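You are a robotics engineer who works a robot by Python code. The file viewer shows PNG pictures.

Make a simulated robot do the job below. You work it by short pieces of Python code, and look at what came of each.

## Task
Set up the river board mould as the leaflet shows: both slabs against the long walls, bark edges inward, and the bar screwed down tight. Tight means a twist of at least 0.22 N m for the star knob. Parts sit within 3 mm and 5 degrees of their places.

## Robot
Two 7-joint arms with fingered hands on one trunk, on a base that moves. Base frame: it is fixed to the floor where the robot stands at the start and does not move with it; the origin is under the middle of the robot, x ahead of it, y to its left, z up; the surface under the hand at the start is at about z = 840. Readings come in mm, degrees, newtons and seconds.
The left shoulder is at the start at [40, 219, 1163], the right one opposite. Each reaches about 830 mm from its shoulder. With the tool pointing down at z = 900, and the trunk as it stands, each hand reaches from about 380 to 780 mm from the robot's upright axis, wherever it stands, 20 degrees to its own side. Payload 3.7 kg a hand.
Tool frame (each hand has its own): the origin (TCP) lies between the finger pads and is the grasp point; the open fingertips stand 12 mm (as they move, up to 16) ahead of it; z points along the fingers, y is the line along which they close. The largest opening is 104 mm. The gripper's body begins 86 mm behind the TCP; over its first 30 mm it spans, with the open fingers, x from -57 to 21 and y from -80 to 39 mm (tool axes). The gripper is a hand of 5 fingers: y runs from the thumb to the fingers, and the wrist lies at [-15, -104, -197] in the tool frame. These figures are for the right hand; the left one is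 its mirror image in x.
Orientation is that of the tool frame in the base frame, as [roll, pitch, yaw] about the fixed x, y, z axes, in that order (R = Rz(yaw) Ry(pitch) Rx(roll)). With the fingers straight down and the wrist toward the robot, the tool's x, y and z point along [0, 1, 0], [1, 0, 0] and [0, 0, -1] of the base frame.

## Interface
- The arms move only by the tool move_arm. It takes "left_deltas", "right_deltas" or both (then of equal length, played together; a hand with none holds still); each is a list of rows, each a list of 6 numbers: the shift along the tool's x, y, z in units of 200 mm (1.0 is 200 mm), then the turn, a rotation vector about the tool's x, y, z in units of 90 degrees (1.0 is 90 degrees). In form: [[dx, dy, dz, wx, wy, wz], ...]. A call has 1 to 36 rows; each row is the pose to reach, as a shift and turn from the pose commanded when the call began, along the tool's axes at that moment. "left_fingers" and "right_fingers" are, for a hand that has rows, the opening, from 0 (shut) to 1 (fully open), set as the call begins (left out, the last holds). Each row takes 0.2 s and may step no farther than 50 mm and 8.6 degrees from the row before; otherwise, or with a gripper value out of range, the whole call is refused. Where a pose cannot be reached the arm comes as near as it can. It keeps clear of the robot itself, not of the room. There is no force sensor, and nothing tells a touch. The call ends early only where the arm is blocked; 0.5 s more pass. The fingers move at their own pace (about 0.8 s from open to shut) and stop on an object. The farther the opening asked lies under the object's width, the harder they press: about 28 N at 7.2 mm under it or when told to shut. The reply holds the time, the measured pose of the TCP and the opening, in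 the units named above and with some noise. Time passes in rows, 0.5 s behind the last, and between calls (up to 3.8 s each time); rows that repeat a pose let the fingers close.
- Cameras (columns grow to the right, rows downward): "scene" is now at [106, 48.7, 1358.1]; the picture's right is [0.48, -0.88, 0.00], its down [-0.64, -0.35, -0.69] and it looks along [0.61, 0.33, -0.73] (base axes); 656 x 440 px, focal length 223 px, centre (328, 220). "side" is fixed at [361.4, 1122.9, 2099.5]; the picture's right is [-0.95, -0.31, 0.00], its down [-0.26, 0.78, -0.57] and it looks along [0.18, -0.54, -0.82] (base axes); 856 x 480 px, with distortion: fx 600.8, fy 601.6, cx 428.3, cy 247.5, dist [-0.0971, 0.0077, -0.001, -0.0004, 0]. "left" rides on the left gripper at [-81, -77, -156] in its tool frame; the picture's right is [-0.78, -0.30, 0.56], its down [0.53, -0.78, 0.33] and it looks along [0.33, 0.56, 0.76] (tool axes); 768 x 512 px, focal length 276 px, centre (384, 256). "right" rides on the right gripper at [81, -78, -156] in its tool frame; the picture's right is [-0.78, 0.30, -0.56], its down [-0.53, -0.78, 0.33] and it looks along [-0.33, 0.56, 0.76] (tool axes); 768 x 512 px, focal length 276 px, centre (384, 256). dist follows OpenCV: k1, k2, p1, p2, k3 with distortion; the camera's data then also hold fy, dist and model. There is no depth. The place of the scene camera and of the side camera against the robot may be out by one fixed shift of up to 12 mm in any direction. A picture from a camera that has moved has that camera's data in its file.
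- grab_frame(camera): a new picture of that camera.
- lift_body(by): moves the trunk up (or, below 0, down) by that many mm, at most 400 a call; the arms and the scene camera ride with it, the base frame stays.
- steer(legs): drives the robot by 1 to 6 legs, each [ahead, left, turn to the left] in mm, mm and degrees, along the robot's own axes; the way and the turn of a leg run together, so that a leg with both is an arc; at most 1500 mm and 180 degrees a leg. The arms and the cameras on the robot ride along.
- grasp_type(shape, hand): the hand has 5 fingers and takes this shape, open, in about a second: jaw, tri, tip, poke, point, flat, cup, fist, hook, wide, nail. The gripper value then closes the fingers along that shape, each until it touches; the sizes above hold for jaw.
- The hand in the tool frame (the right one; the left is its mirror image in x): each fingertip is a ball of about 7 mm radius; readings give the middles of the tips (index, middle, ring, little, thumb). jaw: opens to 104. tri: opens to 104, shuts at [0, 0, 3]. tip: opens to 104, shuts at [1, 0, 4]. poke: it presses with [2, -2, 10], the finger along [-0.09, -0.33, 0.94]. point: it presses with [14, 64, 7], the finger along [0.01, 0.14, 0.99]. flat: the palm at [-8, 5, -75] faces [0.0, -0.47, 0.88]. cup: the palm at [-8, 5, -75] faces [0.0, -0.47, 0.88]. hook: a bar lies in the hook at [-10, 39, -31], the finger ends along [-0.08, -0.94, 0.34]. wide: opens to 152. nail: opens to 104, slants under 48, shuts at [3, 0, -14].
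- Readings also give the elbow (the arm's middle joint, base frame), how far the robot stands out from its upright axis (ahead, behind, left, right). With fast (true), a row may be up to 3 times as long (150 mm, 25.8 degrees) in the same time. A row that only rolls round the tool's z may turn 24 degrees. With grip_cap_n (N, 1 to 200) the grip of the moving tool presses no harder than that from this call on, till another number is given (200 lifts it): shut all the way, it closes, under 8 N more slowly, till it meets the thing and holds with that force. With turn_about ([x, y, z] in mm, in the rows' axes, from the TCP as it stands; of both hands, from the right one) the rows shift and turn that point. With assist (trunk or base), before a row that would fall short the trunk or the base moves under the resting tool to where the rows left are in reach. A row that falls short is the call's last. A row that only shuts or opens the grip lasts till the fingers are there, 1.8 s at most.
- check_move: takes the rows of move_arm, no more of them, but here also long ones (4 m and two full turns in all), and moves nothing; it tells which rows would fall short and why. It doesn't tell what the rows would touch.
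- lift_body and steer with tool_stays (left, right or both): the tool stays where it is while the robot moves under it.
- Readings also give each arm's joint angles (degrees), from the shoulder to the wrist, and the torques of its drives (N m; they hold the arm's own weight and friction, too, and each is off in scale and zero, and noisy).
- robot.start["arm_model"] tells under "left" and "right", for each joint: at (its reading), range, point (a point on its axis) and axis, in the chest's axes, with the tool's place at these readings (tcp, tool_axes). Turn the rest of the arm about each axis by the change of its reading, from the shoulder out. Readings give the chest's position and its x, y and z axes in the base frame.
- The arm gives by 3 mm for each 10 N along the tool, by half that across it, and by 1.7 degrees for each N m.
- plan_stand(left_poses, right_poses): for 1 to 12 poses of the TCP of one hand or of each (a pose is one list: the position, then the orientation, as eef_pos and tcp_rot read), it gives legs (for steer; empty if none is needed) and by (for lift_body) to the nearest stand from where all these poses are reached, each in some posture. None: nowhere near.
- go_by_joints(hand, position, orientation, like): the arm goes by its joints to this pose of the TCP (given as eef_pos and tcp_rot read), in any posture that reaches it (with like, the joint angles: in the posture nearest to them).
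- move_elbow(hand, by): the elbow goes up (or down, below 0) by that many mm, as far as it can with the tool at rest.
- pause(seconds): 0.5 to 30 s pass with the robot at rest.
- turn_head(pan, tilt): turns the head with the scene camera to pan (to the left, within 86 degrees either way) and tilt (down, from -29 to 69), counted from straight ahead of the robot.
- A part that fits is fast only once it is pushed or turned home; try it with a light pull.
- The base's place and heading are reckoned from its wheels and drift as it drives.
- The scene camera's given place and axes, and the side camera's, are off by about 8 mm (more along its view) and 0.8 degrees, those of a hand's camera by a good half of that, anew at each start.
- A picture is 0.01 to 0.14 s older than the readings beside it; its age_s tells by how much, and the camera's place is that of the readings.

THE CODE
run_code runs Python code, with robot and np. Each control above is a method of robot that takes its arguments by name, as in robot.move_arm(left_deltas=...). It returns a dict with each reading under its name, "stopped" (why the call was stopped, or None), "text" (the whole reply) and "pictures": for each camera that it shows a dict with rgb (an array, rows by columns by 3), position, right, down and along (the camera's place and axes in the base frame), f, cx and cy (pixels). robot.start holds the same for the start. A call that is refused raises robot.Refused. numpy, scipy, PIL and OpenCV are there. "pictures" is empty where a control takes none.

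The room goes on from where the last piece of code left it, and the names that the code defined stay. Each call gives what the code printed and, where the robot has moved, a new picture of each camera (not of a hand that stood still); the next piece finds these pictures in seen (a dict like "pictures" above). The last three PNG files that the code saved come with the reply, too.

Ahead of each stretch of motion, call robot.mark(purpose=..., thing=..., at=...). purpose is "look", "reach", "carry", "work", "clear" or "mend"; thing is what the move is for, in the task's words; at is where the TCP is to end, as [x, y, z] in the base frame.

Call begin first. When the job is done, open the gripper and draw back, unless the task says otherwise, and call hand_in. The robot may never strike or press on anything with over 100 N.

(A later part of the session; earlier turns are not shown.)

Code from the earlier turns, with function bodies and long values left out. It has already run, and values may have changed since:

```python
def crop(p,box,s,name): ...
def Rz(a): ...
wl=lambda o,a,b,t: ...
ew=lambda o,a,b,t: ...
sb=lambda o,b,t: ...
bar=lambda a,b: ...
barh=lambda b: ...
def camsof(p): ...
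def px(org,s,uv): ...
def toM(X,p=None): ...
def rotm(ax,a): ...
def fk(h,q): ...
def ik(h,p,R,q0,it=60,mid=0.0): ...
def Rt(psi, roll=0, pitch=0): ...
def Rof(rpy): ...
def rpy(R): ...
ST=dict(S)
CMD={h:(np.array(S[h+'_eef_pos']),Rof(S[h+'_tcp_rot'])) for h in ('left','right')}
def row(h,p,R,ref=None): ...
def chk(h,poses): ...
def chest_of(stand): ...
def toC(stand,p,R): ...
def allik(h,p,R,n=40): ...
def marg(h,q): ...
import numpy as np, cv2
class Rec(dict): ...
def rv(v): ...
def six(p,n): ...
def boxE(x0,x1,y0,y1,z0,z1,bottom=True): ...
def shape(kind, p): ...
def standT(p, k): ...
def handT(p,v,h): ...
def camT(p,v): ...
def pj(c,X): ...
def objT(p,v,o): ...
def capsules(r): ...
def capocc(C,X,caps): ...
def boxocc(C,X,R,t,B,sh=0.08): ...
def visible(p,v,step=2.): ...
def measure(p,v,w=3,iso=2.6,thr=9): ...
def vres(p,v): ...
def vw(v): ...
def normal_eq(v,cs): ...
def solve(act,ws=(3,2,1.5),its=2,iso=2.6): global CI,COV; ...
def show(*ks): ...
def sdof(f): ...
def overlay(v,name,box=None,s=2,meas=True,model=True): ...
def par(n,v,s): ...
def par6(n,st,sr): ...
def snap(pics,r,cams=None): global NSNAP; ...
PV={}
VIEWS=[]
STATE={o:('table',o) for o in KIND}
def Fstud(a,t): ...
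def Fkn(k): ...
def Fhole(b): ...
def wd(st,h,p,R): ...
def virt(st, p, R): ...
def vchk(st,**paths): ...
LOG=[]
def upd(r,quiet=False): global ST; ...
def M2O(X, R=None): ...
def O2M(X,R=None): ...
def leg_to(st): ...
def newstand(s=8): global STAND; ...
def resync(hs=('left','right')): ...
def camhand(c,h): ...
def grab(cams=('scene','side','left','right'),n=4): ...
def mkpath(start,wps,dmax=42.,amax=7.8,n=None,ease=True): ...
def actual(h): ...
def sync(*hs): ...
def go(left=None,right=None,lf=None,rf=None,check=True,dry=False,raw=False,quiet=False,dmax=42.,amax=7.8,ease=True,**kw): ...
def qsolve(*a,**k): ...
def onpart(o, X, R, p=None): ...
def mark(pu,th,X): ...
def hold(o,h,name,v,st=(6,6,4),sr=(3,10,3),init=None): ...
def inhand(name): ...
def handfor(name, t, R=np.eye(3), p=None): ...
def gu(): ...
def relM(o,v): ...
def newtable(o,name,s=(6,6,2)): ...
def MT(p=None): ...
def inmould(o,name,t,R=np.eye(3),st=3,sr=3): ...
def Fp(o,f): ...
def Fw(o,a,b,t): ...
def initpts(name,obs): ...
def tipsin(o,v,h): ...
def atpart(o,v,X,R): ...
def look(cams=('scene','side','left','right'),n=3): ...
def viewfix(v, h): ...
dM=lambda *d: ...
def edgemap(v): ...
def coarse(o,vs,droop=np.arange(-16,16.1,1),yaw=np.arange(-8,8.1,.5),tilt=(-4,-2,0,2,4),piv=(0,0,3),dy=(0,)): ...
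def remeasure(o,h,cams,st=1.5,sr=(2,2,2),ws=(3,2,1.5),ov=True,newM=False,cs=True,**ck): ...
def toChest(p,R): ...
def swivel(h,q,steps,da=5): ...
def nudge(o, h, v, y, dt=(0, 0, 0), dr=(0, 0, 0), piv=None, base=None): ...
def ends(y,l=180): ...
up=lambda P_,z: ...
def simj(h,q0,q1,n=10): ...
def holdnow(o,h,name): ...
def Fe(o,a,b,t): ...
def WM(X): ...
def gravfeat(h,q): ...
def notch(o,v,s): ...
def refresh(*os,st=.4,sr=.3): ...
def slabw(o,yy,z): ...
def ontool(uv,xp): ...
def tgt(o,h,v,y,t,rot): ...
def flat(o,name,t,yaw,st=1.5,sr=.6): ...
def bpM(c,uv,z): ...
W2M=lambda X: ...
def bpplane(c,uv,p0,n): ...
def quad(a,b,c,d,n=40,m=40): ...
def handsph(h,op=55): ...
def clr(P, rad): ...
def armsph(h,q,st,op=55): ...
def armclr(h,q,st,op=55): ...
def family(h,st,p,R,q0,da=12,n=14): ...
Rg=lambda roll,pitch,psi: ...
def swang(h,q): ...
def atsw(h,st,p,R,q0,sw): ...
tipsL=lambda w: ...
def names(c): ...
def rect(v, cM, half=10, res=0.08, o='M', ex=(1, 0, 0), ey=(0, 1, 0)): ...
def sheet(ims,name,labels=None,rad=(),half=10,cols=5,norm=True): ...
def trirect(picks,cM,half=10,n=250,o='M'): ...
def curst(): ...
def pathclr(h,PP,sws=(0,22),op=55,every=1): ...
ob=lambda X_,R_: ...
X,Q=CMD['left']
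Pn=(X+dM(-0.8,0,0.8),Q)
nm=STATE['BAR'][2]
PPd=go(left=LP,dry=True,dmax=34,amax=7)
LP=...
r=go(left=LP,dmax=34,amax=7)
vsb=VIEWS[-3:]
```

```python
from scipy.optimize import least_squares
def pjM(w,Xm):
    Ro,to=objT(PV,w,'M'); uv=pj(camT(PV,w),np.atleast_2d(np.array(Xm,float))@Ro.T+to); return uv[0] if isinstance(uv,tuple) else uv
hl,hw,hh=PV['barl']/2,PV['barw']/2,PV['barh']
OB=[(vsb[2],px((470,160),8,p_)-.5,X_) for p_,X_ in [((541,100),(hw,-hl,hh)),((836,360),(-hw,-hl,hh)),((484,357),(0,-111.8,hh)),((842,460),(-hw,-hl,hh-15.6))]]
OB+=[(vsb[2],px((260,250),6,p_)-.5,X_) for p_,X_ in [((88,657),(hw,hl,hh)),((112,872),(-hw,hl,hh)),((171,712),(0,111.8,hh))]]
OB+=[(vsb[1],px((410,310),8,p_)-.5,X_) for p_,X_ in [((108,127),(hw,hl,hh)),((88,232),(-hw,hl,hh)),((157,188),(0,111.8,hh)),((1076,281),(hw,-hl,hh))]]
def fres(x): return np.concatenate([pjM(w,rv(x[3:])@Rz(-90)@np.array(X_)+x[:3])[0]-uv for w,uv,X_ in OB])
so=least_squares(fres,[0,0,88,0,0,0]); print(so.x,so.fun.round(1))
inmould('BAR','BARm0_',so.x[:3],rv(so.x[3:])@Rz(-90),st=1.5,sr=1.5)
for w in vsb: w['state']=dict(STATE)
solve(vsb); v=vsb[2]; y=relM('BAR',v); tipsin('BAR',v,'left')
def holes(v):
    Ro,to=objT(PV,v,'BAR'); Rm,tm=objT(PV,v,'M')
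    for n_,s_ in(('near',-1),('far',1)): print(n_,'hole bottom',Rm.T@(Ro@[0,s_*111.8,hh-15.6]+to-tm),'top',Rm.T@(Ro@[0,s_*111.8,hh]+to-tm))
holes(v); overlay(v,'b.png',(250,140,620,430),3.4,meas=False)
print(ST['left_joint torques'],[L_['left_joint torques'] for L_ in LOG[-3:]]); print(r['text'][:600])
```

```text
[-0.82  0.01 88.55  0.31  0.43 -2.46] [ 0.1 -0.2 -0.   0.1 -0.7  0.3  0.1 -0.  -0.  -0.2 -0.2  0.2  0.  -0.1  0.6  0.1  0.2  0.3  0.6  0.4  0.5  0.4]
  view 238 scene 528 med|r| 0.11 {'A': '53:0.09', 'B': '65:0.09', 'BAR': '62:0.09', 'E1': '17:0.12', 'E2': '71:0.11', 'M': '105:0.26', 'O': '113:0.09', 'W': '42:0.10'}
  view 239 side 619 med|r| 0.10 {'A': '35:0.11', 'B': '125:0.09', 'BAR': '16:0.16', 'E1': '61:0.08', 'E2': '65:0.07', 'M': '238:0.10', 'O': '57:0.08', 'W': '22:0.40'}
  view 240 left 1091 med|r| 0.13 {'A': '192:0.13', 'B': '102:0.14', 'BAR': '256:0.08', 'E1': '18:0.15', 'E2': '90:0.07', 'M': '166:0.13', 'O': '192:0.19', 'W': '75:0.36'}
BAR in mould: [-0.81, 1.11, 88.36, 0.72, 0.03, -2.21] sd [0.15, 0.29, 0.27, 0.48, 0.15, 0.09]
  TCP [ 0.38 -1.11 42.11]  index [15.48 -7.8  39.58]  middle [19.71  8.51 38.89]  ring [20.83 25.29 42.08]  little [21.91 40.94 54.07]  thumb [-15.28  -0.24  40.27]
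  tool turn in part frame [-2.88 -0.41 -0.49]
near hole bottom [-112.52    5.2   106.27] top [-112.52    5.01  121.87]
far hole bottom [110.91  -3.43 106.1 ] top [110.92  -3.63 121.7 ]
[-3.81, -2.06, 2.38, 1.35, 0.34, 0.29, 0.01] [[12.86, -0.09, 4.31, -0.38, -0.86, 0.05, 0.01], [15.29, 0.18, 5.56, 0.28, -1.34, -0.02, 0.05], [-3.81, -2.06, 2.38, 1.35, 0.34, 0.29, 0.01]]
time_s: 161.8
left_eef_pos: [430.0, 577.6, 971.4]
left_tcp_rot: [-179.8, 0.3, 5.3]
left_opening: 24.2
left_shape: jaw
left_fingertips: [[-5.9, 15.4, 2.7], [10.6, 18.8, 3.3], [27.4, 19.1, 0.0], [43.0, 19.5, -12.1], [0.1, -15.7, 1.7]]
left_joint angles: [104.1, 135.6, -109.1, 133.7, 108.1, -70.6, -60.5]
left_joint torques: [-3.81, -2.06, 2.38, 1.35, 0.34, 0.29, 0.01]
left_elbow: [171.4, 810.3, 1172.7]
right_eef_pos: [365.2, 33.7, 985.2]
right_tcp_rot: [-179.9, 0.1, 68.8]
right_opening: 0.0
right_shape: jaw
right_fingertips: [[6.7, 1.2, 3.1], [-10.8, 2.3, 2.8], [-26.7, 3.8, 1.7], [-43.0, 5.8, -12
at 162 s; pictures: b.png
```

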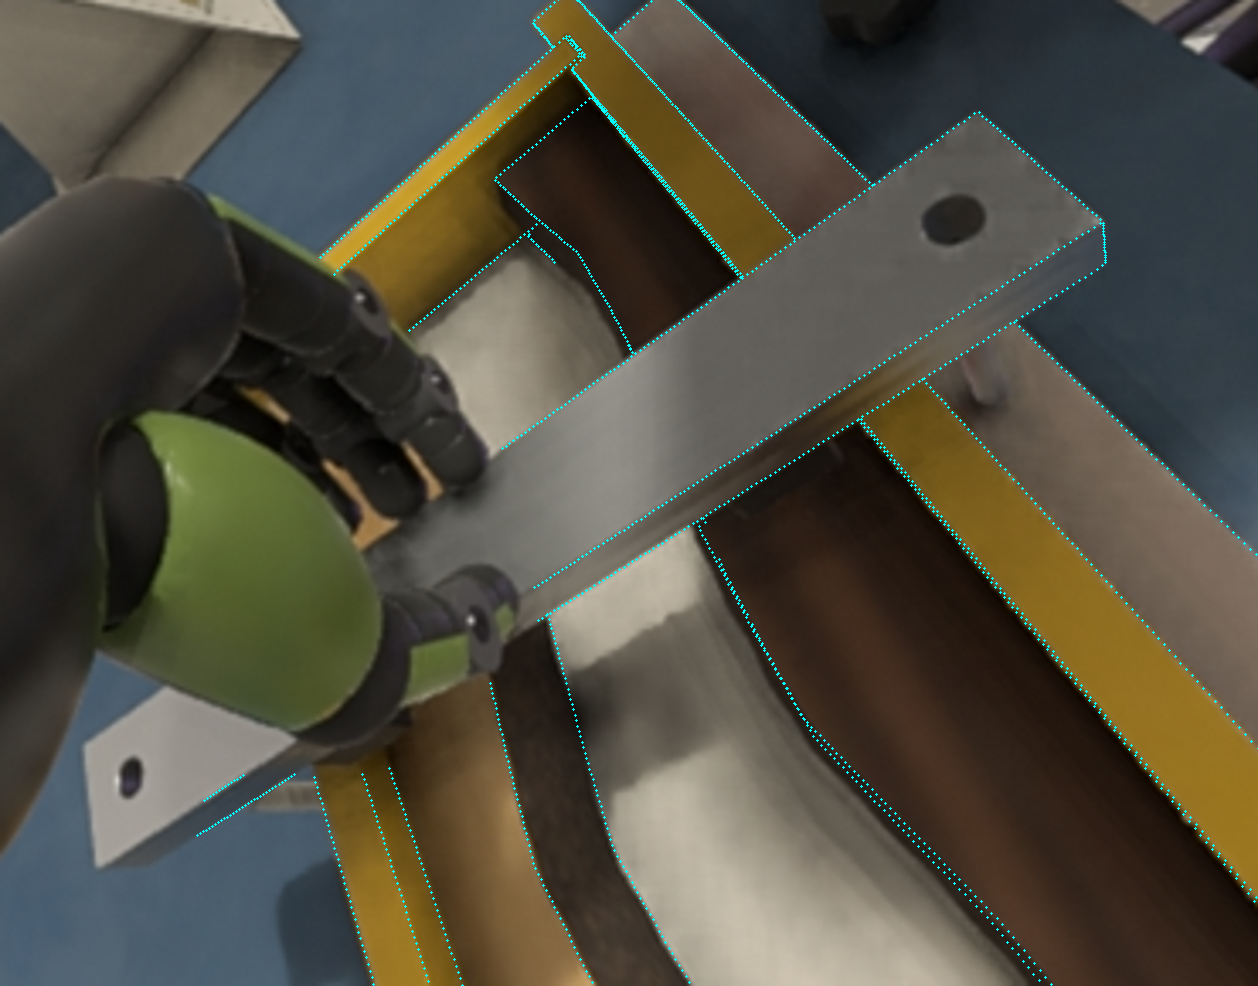

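```python
X,Q=CMD['left']; Q2=Rz(-2.2)@Q
P=[(X+dM(0,0.2,0.5),Q),(X+dM(0.2,0.5,-9),Rz(-1.1)@Q),(X+dM(0.3,0.7,-18),Q2)]
mark('mend','bar',P[-1][0])
r=go(left=P,lf=39/104,raw=True); print(r['left_fingertips'])
inmould('BAR','BARm1_',y[:3],rv(y[3:])@Rz(-90),st=1.5,sr=2)
vs=look(('scene','side','left')); solve(vs); v=vs[2]; y=relM('BAR',v); tipsin('BAR',v,'left'); holes(v); overlay(v,'b.png',(250,140,620,430),3.4,meas=False)
```

```text
t 163.4 stopped None
left 3 rows; at M [ -1.68   1.28 950.17] off cmd (M axes) [-1.45, -0.35, -1.27] [0.04, 0.1, 0.15] open 37.6 q [104.1, 134.5, -114.1, 131.8, 106.6, -68.5, -64.7] tau [-2.52, -2.76, 3.69, 1.68, 0.84, 0.39, -0.01]
[[-5.7, 27.0, 3.7], [11.5, 26.9, 3.7], [27.0, 27.3, -0.7], [43.3, 28.5, -11.9], [-0.4, -27.2, 2.7]]
  view 241 scene 507 med|r| 0.11 {'A': '53:0.12', 'B': '54:0.06', 'BAR': '72:0.08', 'E1': '19:0.09', 'E2': '71:0.11', 'M': '101:0.20', 'O': '95:0.10', 'W': '42:0.11'}
  view 242 side 600 med|r| 0.09 {'A': '35:0.10', 'B': '121:0.08', 'BAR': '21:0.10', 'E1': '60:0.07', 'E2': '65:0.06', 'M': '237:0.10', 'O': '44:0.11', 'W': '17:0.25'}
  view 243 left 1049 med|r| 0.12 {'A': '198:0.15', 'B': '97:0.06', 'BAR': '265:0.08', 'E1': '19:0.17', 'E2': '82:0.07', 'M': '161:0.15', 'O': '159:0.22', 'W': '68:0.37'}
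BAR in mould: [-0.94, 1.12, 88.38, 0.34, -0.06, -2.23] sd [0.15, 0.27, 0.24, 0.45, 0.13, 0.08]
  TCP [ 0.15 -1.14 19.66]  index [26.53 -9.33 16.13]  middle [28.    7.81 15.94]  ring [29.8  23.26 20.17]  little [32.45 39.51 31.19]  thumb [-26.97   0.91  16.87]
  tool turn in part frame [-5.24 -0.64 -0.21]
near hole bottom [-112.68    5.36  106.1 ] top [-112.7     5.27  121.7 ]
far hole bottom [110.75  -3.33 106.31] top [110.73  -3.42 121.91]
at 163 s; pictures: scene, left, side, b.png
```

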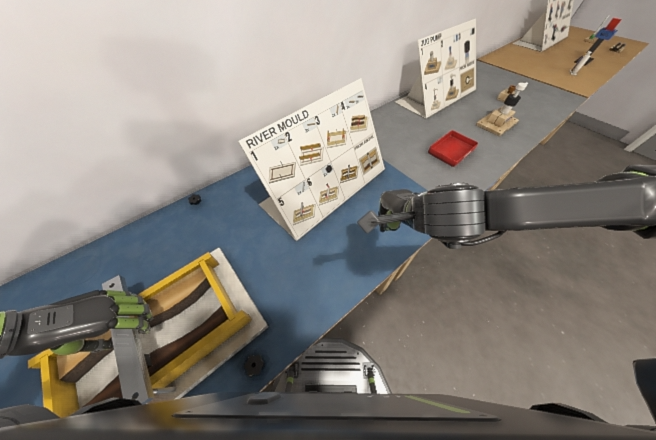

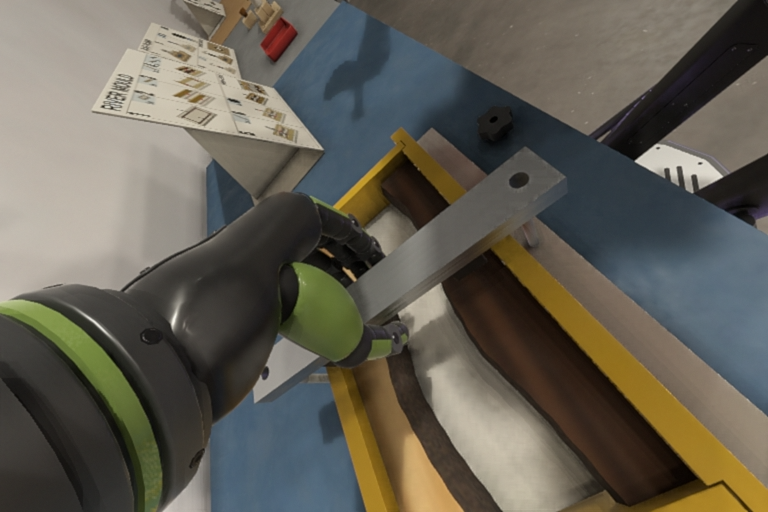

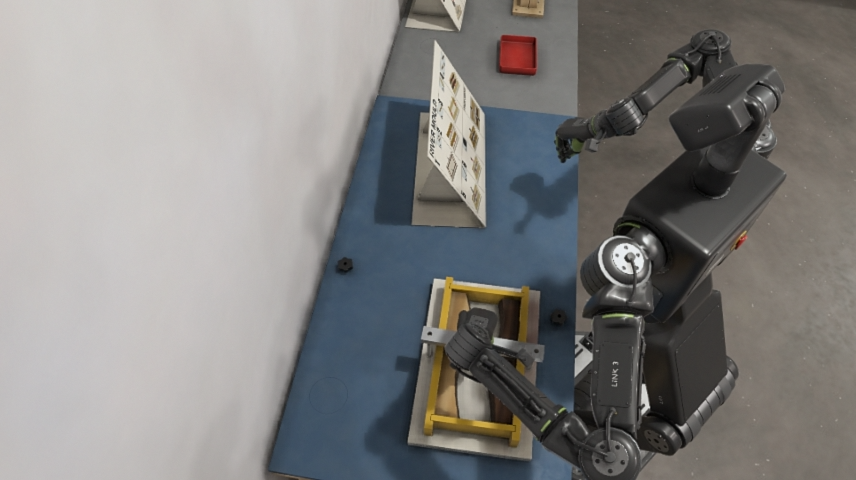

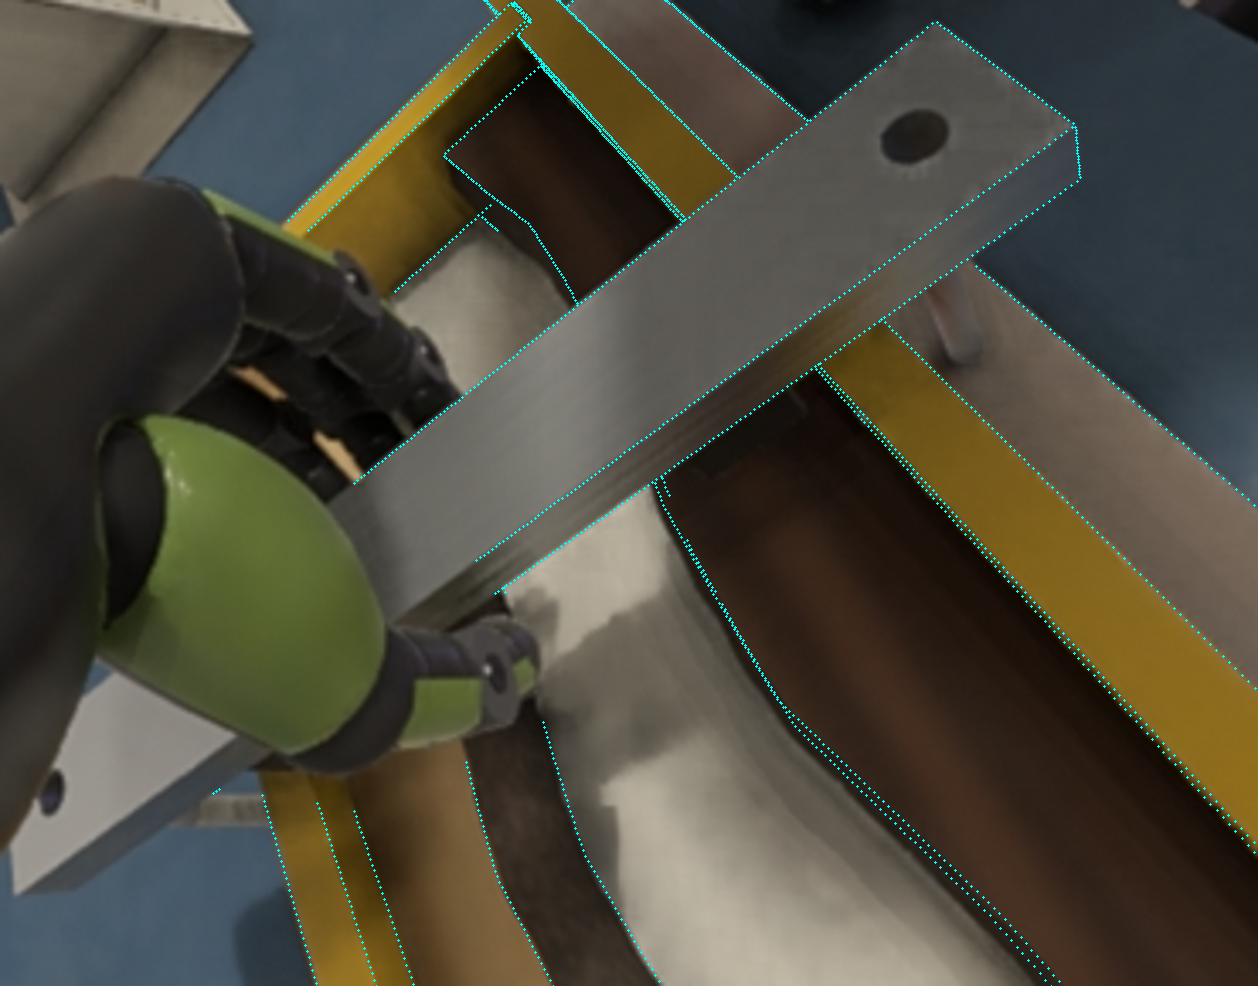

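```python
X,Q=CMD['left']; Pn=(X+dM(0.6,-0.4,2.4),Q)
mark('mend','bar',Pn[0])
r=go(left=[Pn]*3,lf=24.5/104,raw=True); print(r['left_fingertips'])
inmould('BAR','BARm2_',y[:3],rv(y[3:])@Rz(-90),st=1.5,sr=2)
vs=look(('scene','side','left')); solve(vs,ws=(5,3,2,1.5)); v=vs[2]; y=relM('BAR',v); tipsin('BAR',v,'left'); holes(v); overlay(v,'b.png',(250,140,620,430),3.4,meas=False)
```

```text
t 164.5 stopped None
left 3 rows; at M [ -2.57   1.64 952.04] off cmd (M axes) [-2.88, 0.47, -1.8] [0.08, 0.16, 0.14] open 26.3 q [104.0, 134.4, -113.6, 131.9, 106.8, -68.6, -64.5] tau [-2.71, -2.98, 3.62, 1.66, 0.87, 0.37, 0.04]
[[-5.8, 21.3, 4.8], [11.3, 20.3, 4.0], [27.4, 18.8, -0.1], [43.6, 18.2, -12.5], [0.2, -20.2, 3.0]]
  view 244 scene 510 med|r| 0.11 {'A': '54:0.12', 'B': '58:0.08', 'BAR': '69:0.07', 'E1': '16:0.05', 'E2': '69:0.10', 'M': '101:0.20', 'O': '101:0.09', 'W': '42:0.10'}
  view 245 side 602 med|r| 0.09 {'A': '37:0.09', 'B': '122:0.10', 'BAR': '21:0.10', 'E1': '61:0.08', 'E2': '65:0.06', 'M': '237:0.09', 'O': '43:0.08', 'W': '16:0.32'}
  view 246 left 1076 med|r| 0.12 {'A': '198:0.13', 'B': '100:0.09', 'BAR': '258:0.08', 'E1': '20:0.20', 'E2': '82:0.07', 'M': '161:0.15', 'O': '172:0.20', 'W': '85:0.34'}
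BAR in mould: [-1.06, 0.36, 88.41, 0.85, -0.06, -1.78] sd [0.14, 0.27, 0.24, 0.44, 0.13, 0.08]
  TCP [-0.4  -0.76 21.89]  index [20.28 -8.69 17.42]  middle [20.97  8.43 18.05]  ring [21.02 24.64 21.98]  little [21.88 40.95 34.22]  thumb [-20.44   1.4   18.63]
  tool turn in part frame [-5.69 -0.54 -0.74]
near hole bottom [-112.83    3.57  106.15] top [-112.85    3.34  121.75]
far hole bottom [110.66  -3.37 106.31] top [110.64  -3.6  121.91]
at 164 s; pictures: scene, left, side, b.png
```

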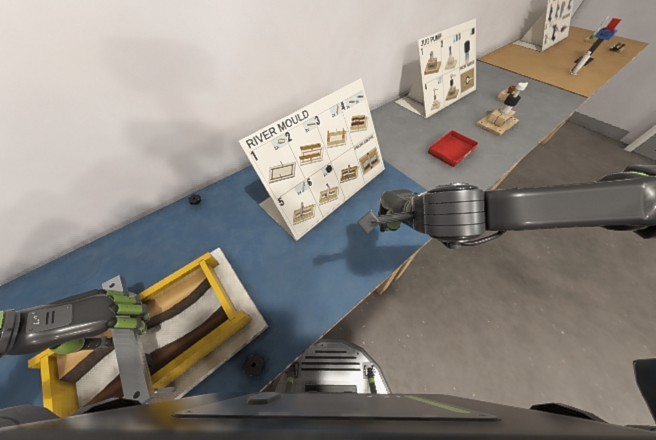

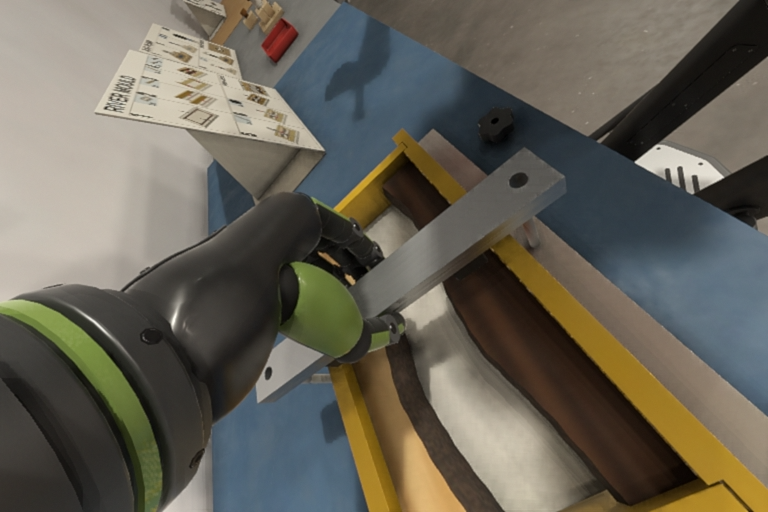

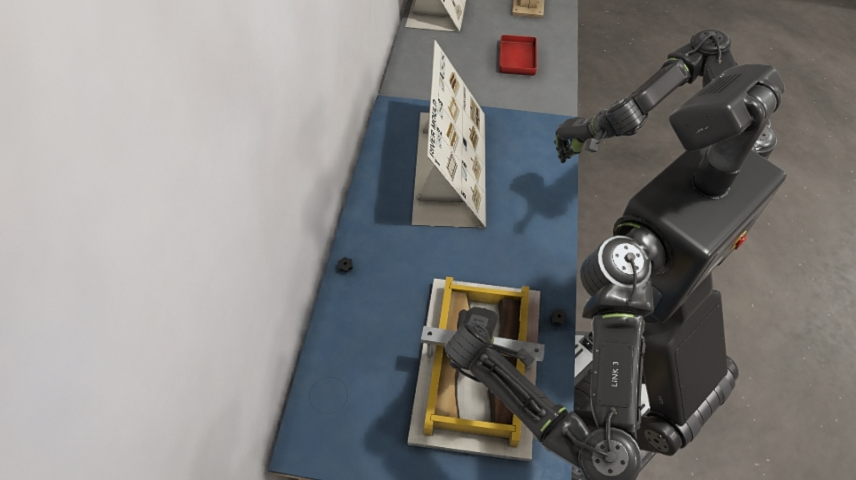

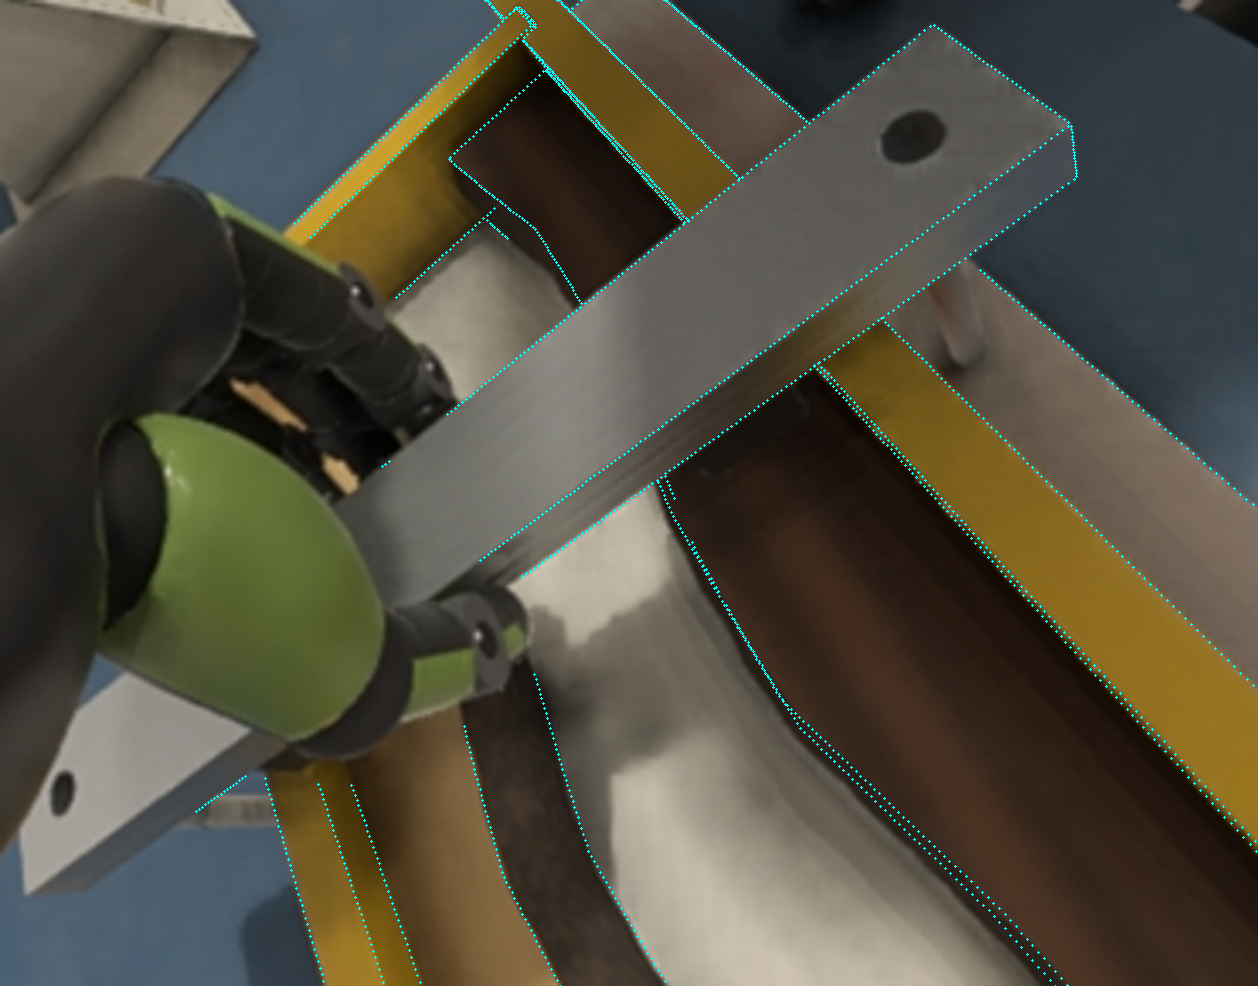

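```python
holdnow('BAR','left','gBAR2')
P=[nudge('BAR','left',v,y,dt_,dr_) for dt_,dr_ in [((0.8,0,2),(-0.2,0,0.9)),((1.4,0.1,2.2),(-0.4,0,1.8)),((1.4,0.1,0),(-0.4,0,1.8)),((1.4,0.1,-3),(-0.4,0,1.8))]]
mark('carry','bar',P[-1][0])
r=go(left=P,raw=True); print(r['left_fingertips'])
v,y=remeasure('BAR','left',('scene','side','left'),sr=(2,2,2),st=1.5,ov=False); holes(v); overlay(v,'b.png',(250,120,620,430),3.3,meas=False)
```

```text
t 166.5 stopped None
left 4 rows; at M [  1.33   1.39 950.23] off cmd (M axes) [-0.45, 0.07, -0.6] [-0.05, -0.24, -0.14] open 25.3 q [104.0, 134.9, -114.1, 131.7, 106.5, -67.4, -64.1] tau [-2.96, -3.13, 4.12, 1.97, 1.13, 0.44, 0.03]
[[-5.8, 21.3, 4.8], [10.6, 20.5, 3.5], [27.8, 19.0, 0.1], [42.7, 17.4, -12.1], [0.3, -22.4, 2.7]]
  coarse: droop -2.0 yaw 2.0 tilt -4 dy 0
  view 247 scene 476 med|r| 0.11 {'A': '55:0.11', 'B': '58:0.07', 'BAR': '68:0.11', 'E1': '16:0.08', 'E2': '51:0.11', 'M': '85:0.20', 'O': '101:0.09', 'W': '42:0.09'}
  view 248 side 595 med|r| 0.09 {'A': '35:0.08', 'B': '123:0.08', 'BAR': '23:0.09', 'E1': '61:0.07', 'E2': '65:0.05', 'M': '237:0.10', 'O': '38:0.11', 'W': '13:0.41'}
  view 249 left 1032 med|r| 0.15 {'A': '201:0.16', 'B': '100:0.09', 'BAR': '260:0.14', 'E1': '7:1.11', 'E2': '90:0.06', 'M': '164:0.16', 'O': '158:0.20', 'W': '52:0.37'}
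BAR in mould: [0.45, 1.56, 84.3, 0.41, 1.8, -0.89] sd [0.14, 0.28, 0.25, 0.45, 0.14, 0.09]
  TCP [-0.15 -0.48 23.88]  index [20.63 -7.98 19.14]  middle [21.23  8.39 20.87]  ring [21.18 25.56 24.72]  little [20.72 40.22 37.31]  thumb [-22.41   1.83  20.96]
  tool turn in part frame [-4.95  1.56 -0.58]
near hole bottom [-110.73    3.16  105.63] top [-110.24    3.04  121.22]
far hole bottom [112.73  -0.3   98.61] top [113.22  -0.42 114.2 ]
at 167 s; pictures: scene, side, b.png
```

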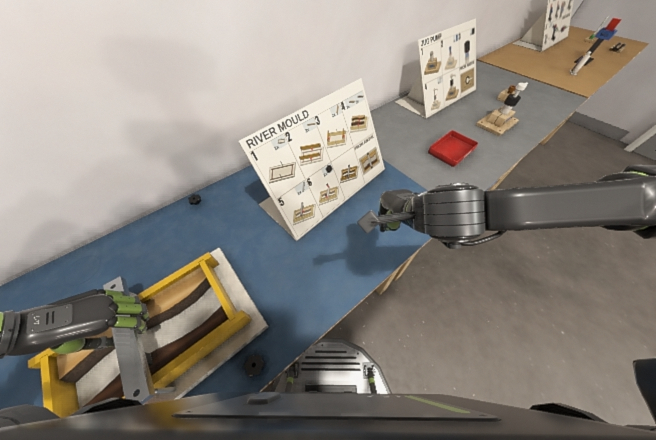

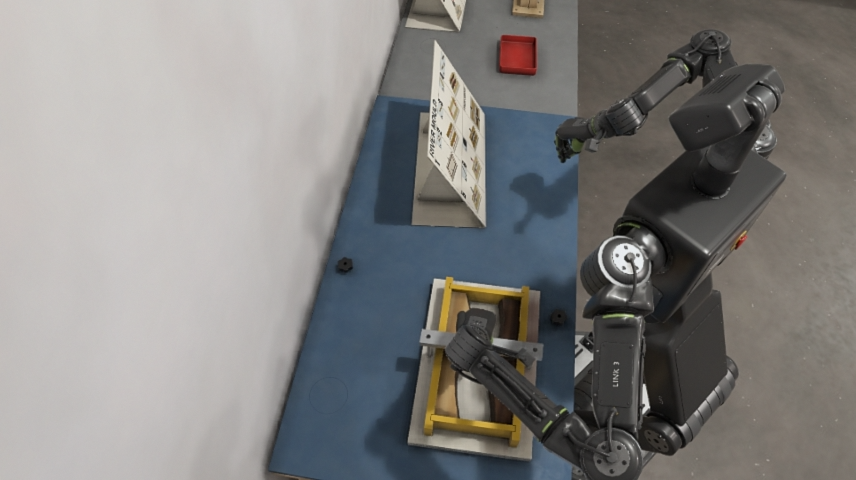

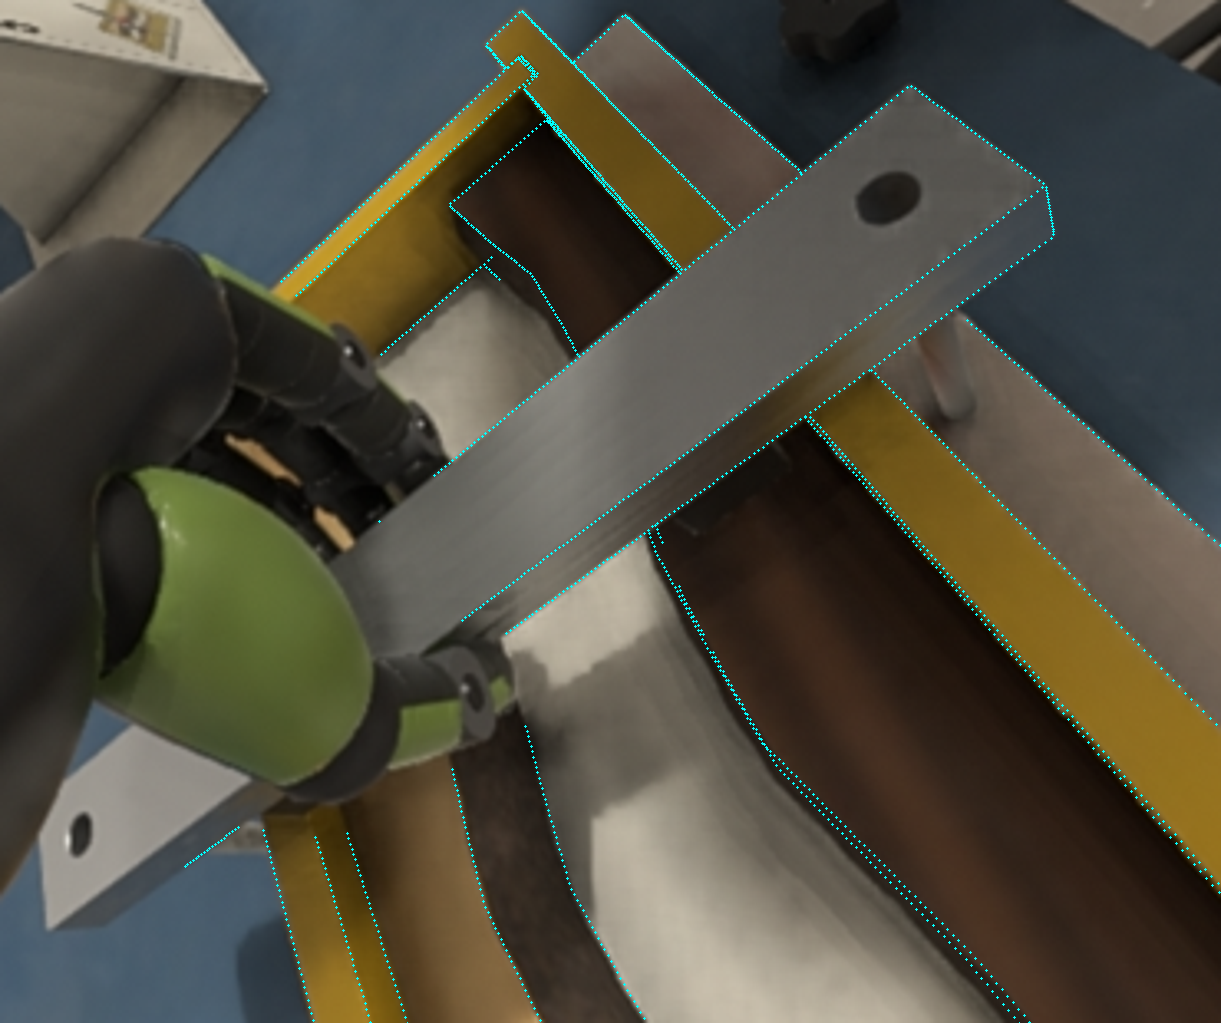

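```python
pvt=(112,0,100)
P=[nudge('BAR','left',v,y,dt_,dr_,piv=pvt) for dt_,dr_ in [((-0.4,0,0.5),(0,0,0.5)),((-0.7,0,0.3),(0,0,0.95)),((-0.7,0,-1),(0,-0.6,1.0)),((-0.7,0,-2),(0,-1.3,1.0))]]
mark('carry','bar',P[-1][0])
r=go(left=P,raw=True); print(r['left_fingertips'])
v,y=remeasure('BAR','left',('scene','side','left'),sr=(2,2,2),st=1.5,ov=False); holes(v); overlay(v,'b.png',(250,120,620,430),3.3,meas=False)
```

```text
t 167.8 stopped None
left 4 rows; at M [  1.64  -0.37 945.7 ] off cmd (M axes) [0.82, 0.25, -0.63] [0.06, -0.12, 0.09] open 25.3 q [104.2, 136.1, -114.9, 132.9, 104.6, -65.9, -63.4] tau [-2.98, -2.57, 4.18, 2.24, 1.0, 0.58, 0.01]
[[-5.8, 21.3, 4.8], [10.6, 20.5, 3.5], [27.8, 19.0, 0.1], [42.7, 17.4, -12.1], [0.3, -22.4, 2.7]]
  coarse: droop 0.0 yaw 1.0 tilt 0 dy 0
  view 250 scene 470 med|r| 0.09 {'A': '58:0.11', 'B': '55:0.08', 'BAR': '69:0.08', 'E1': '17:0.10', 'E2': '52:0.10', 'M': '79:0.18', 'O': '98:0.07', 'W': '42:0.08'}
  view 251 side 625 med|r| 0.09 {'A': '36:0.07', 'B': '131:0.09', 'BAR': '21:0.07', 'E1': '65:0.07', 'E2': '65:0.06', 'M': '240:0.09', 'O': '50:0.11', 'W': '17:0.33'}
  view 252 left 996 med|r| 0.10 {'A': '207:0.15', 'B': '96:0.07', 'BAR': '259:0.06', 'E2': '90:0.06', 'M': '167:0.10', 'O': '155:0.22', 'W': '22:0.18'}
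BAR in mould: [0.22, -0.02, 80.2, -0.01, 1.27, -0.47] sd [0.14, 0.27, 0.25, 0.43, 0.14, 0.08]
  TCP [ 0.73 -0.69 24.  ]  index [21.56 -7.86 18.99]  middle [21.97  8.49 20.92]  ring [21.74 25.61 24.98]  little [21.22 40.11 37.75]  thumb [-21.57   1.38  21.31]
  tool turn in part frame [-4.26  2.21 -0.01]
near hole bottom [-111.15    0.9   100.5 ] top [-110.8    0.9  116.1]
far hole bottom [112.39  -0.94  95.54] top [112.73  -0.94 111.14]
at 168 s; pictures: scene, left, side, b.png
```

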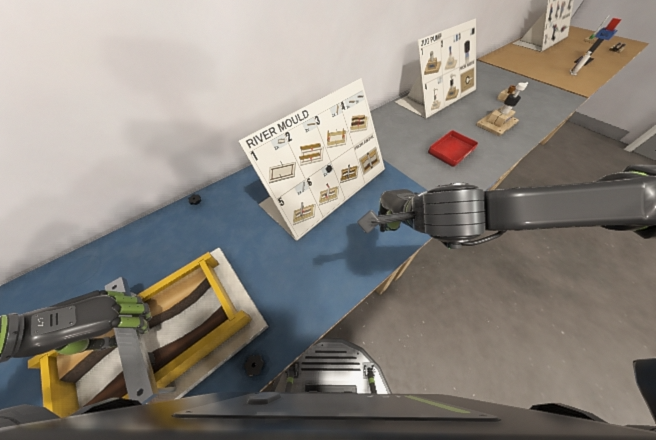

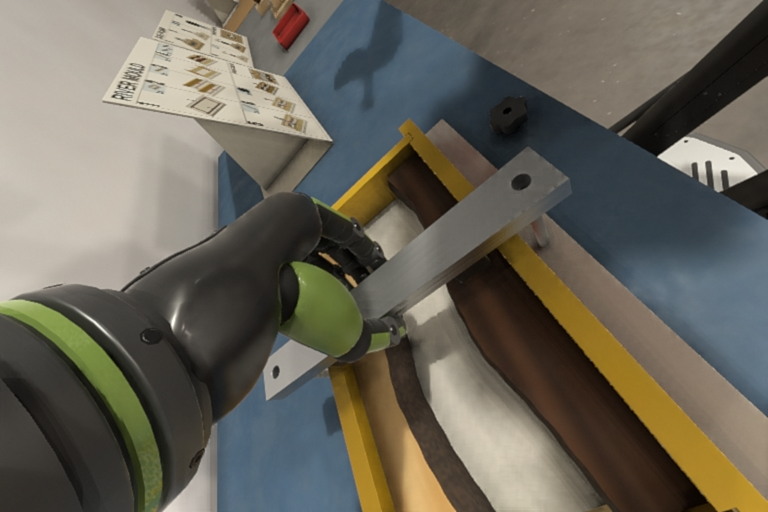

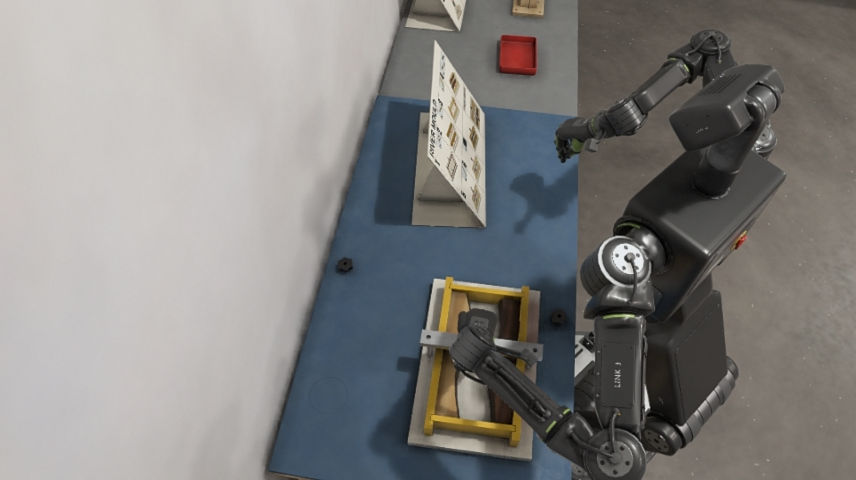

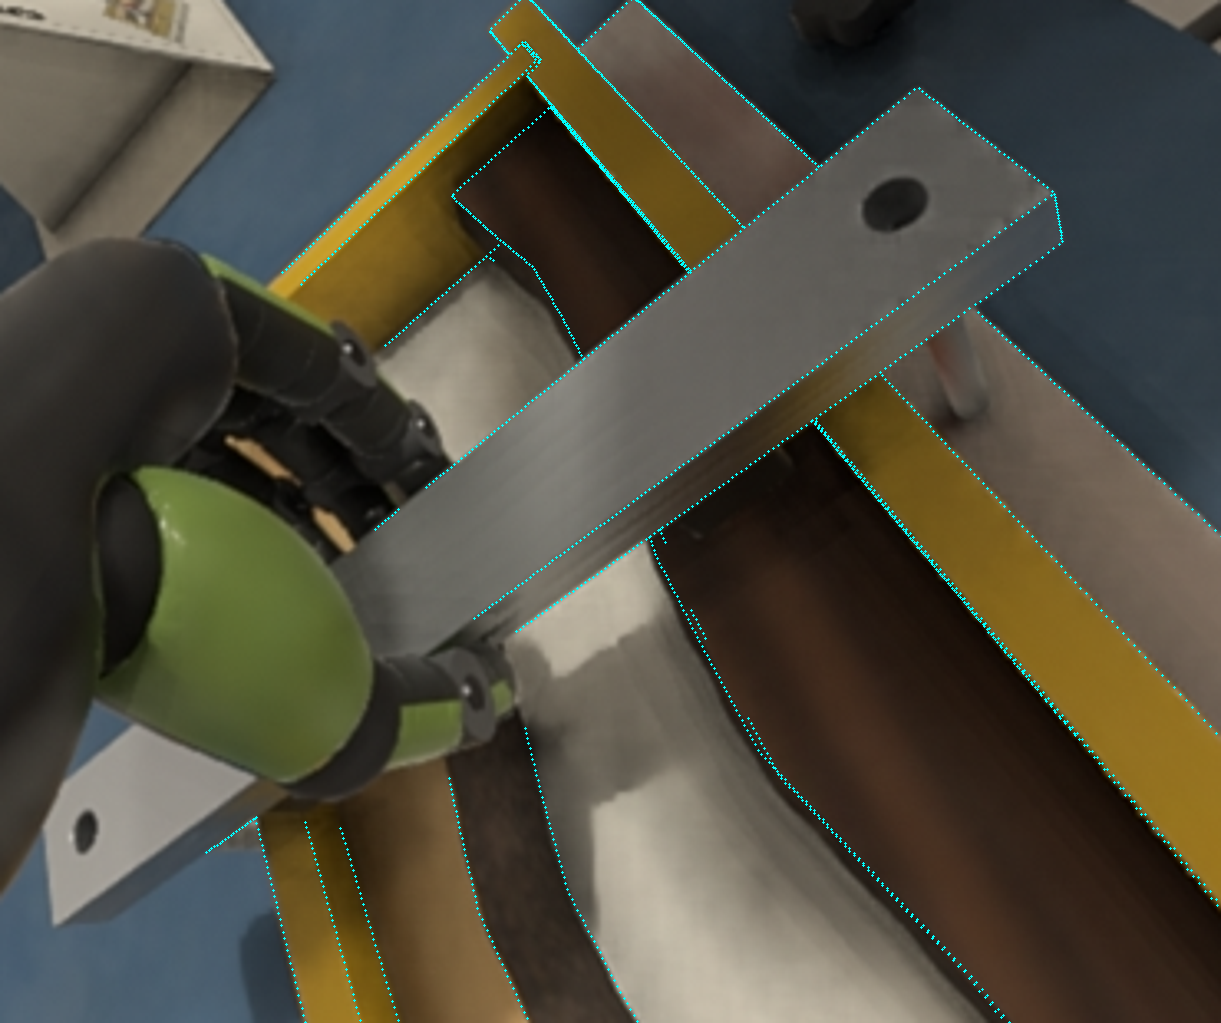

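```python
P=[tgt('BAR','left',v,y,t,rot) for t,rot in [((0.1,0.1,74),(0,0.4,-0.3)),((0,0.2,54.6),(0,0,-0.2))]]
mark('carry','bar',P[-1][0])
r=go(left=P,dmax=8); print(r['left_fingertips'])
v,y=remeasure('BAR','left',('scene','side','left'),sr=(2,2,2),st=1.5,ov=False); holes(v); overlay(v,'b.png',(250,120,620,430),3.3,meas=False)
```

```text
t 169.3 stopped None
left 5 rows; at M [ -0.76  -0.32 923.78] off cmd (M axes) [-0.66, 0.1, 3.04] [0.03, -0.05, -0.03] open 26.7 q [102.0, 135.5, -119.6, 132.1, 102.3, -59.6, -66.4] tau [-3.89, -2.65, 1.61, 1.64, 0.22, 0.39, -0.03]
[[-6.4, 19.7, 3.5], [10.6, 20.5, 3.5], [27.6, 19.6, -0.2], [42.7, 17.4, -12.1], [1.2, -22.0, 3.2]]
  coarse: droop 3.0 yaw -1.0 tilt -2 dy 0
  view 253 scene 426 med|r| 0.10 {'A': '53:0.12', 'B': '49:0.09', 'BAR': '57:0.09', 'E1': '14:0.09', 'E2': '47:0.08', 'M': '76:0.16', 'O': '87:0.07', 'W': '43:0.09'}
  view 254 side 647 med|r| 0.09 {'A': '40:0.10', 'B': '134:0.10', 'BAR': '22:0.09', 'E1': '66:0.07', 'E2': '65:0.06', 'M': '245:0.10', 'O': '52:0.11', 'W': '23:0.15'}
  view 255 left 1337 med|r| 0.13 {'A': '378:0.17', 'B': '85:0.10', 'BAR': '234:0.09', 'E2': '96:0.05', 'M': '180:0.11', 'O': '140:0.22', 'W': '224:0.16'}
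BAR in mould: [0.39, 0.11, 56.48, -0.16, -0.27, -0.12] sd [0.14, 0.3, 0.36, 0.47, 0.25, 0.13]
  TCP [ 0.83 -2.04 25.72]  index [19.98 -9.83 21.98]  middle [22.09  7.05 22.53]  ring [22.51 23.94 26.79]  little [21.48 38.76 39.18]  thumb [-21.01   0.96  22.61]
  tool turn in part frame [-4.44  1.88  0.12]
near hole bottom [-111.5     0.4    73.77] top [-111.57    0.44   89.37]
far hole bottom [112.1   -0.08  74.84] top [112.02  -0.04  90.44]
at 169 s; pictures: scene, left, side, b.png
```

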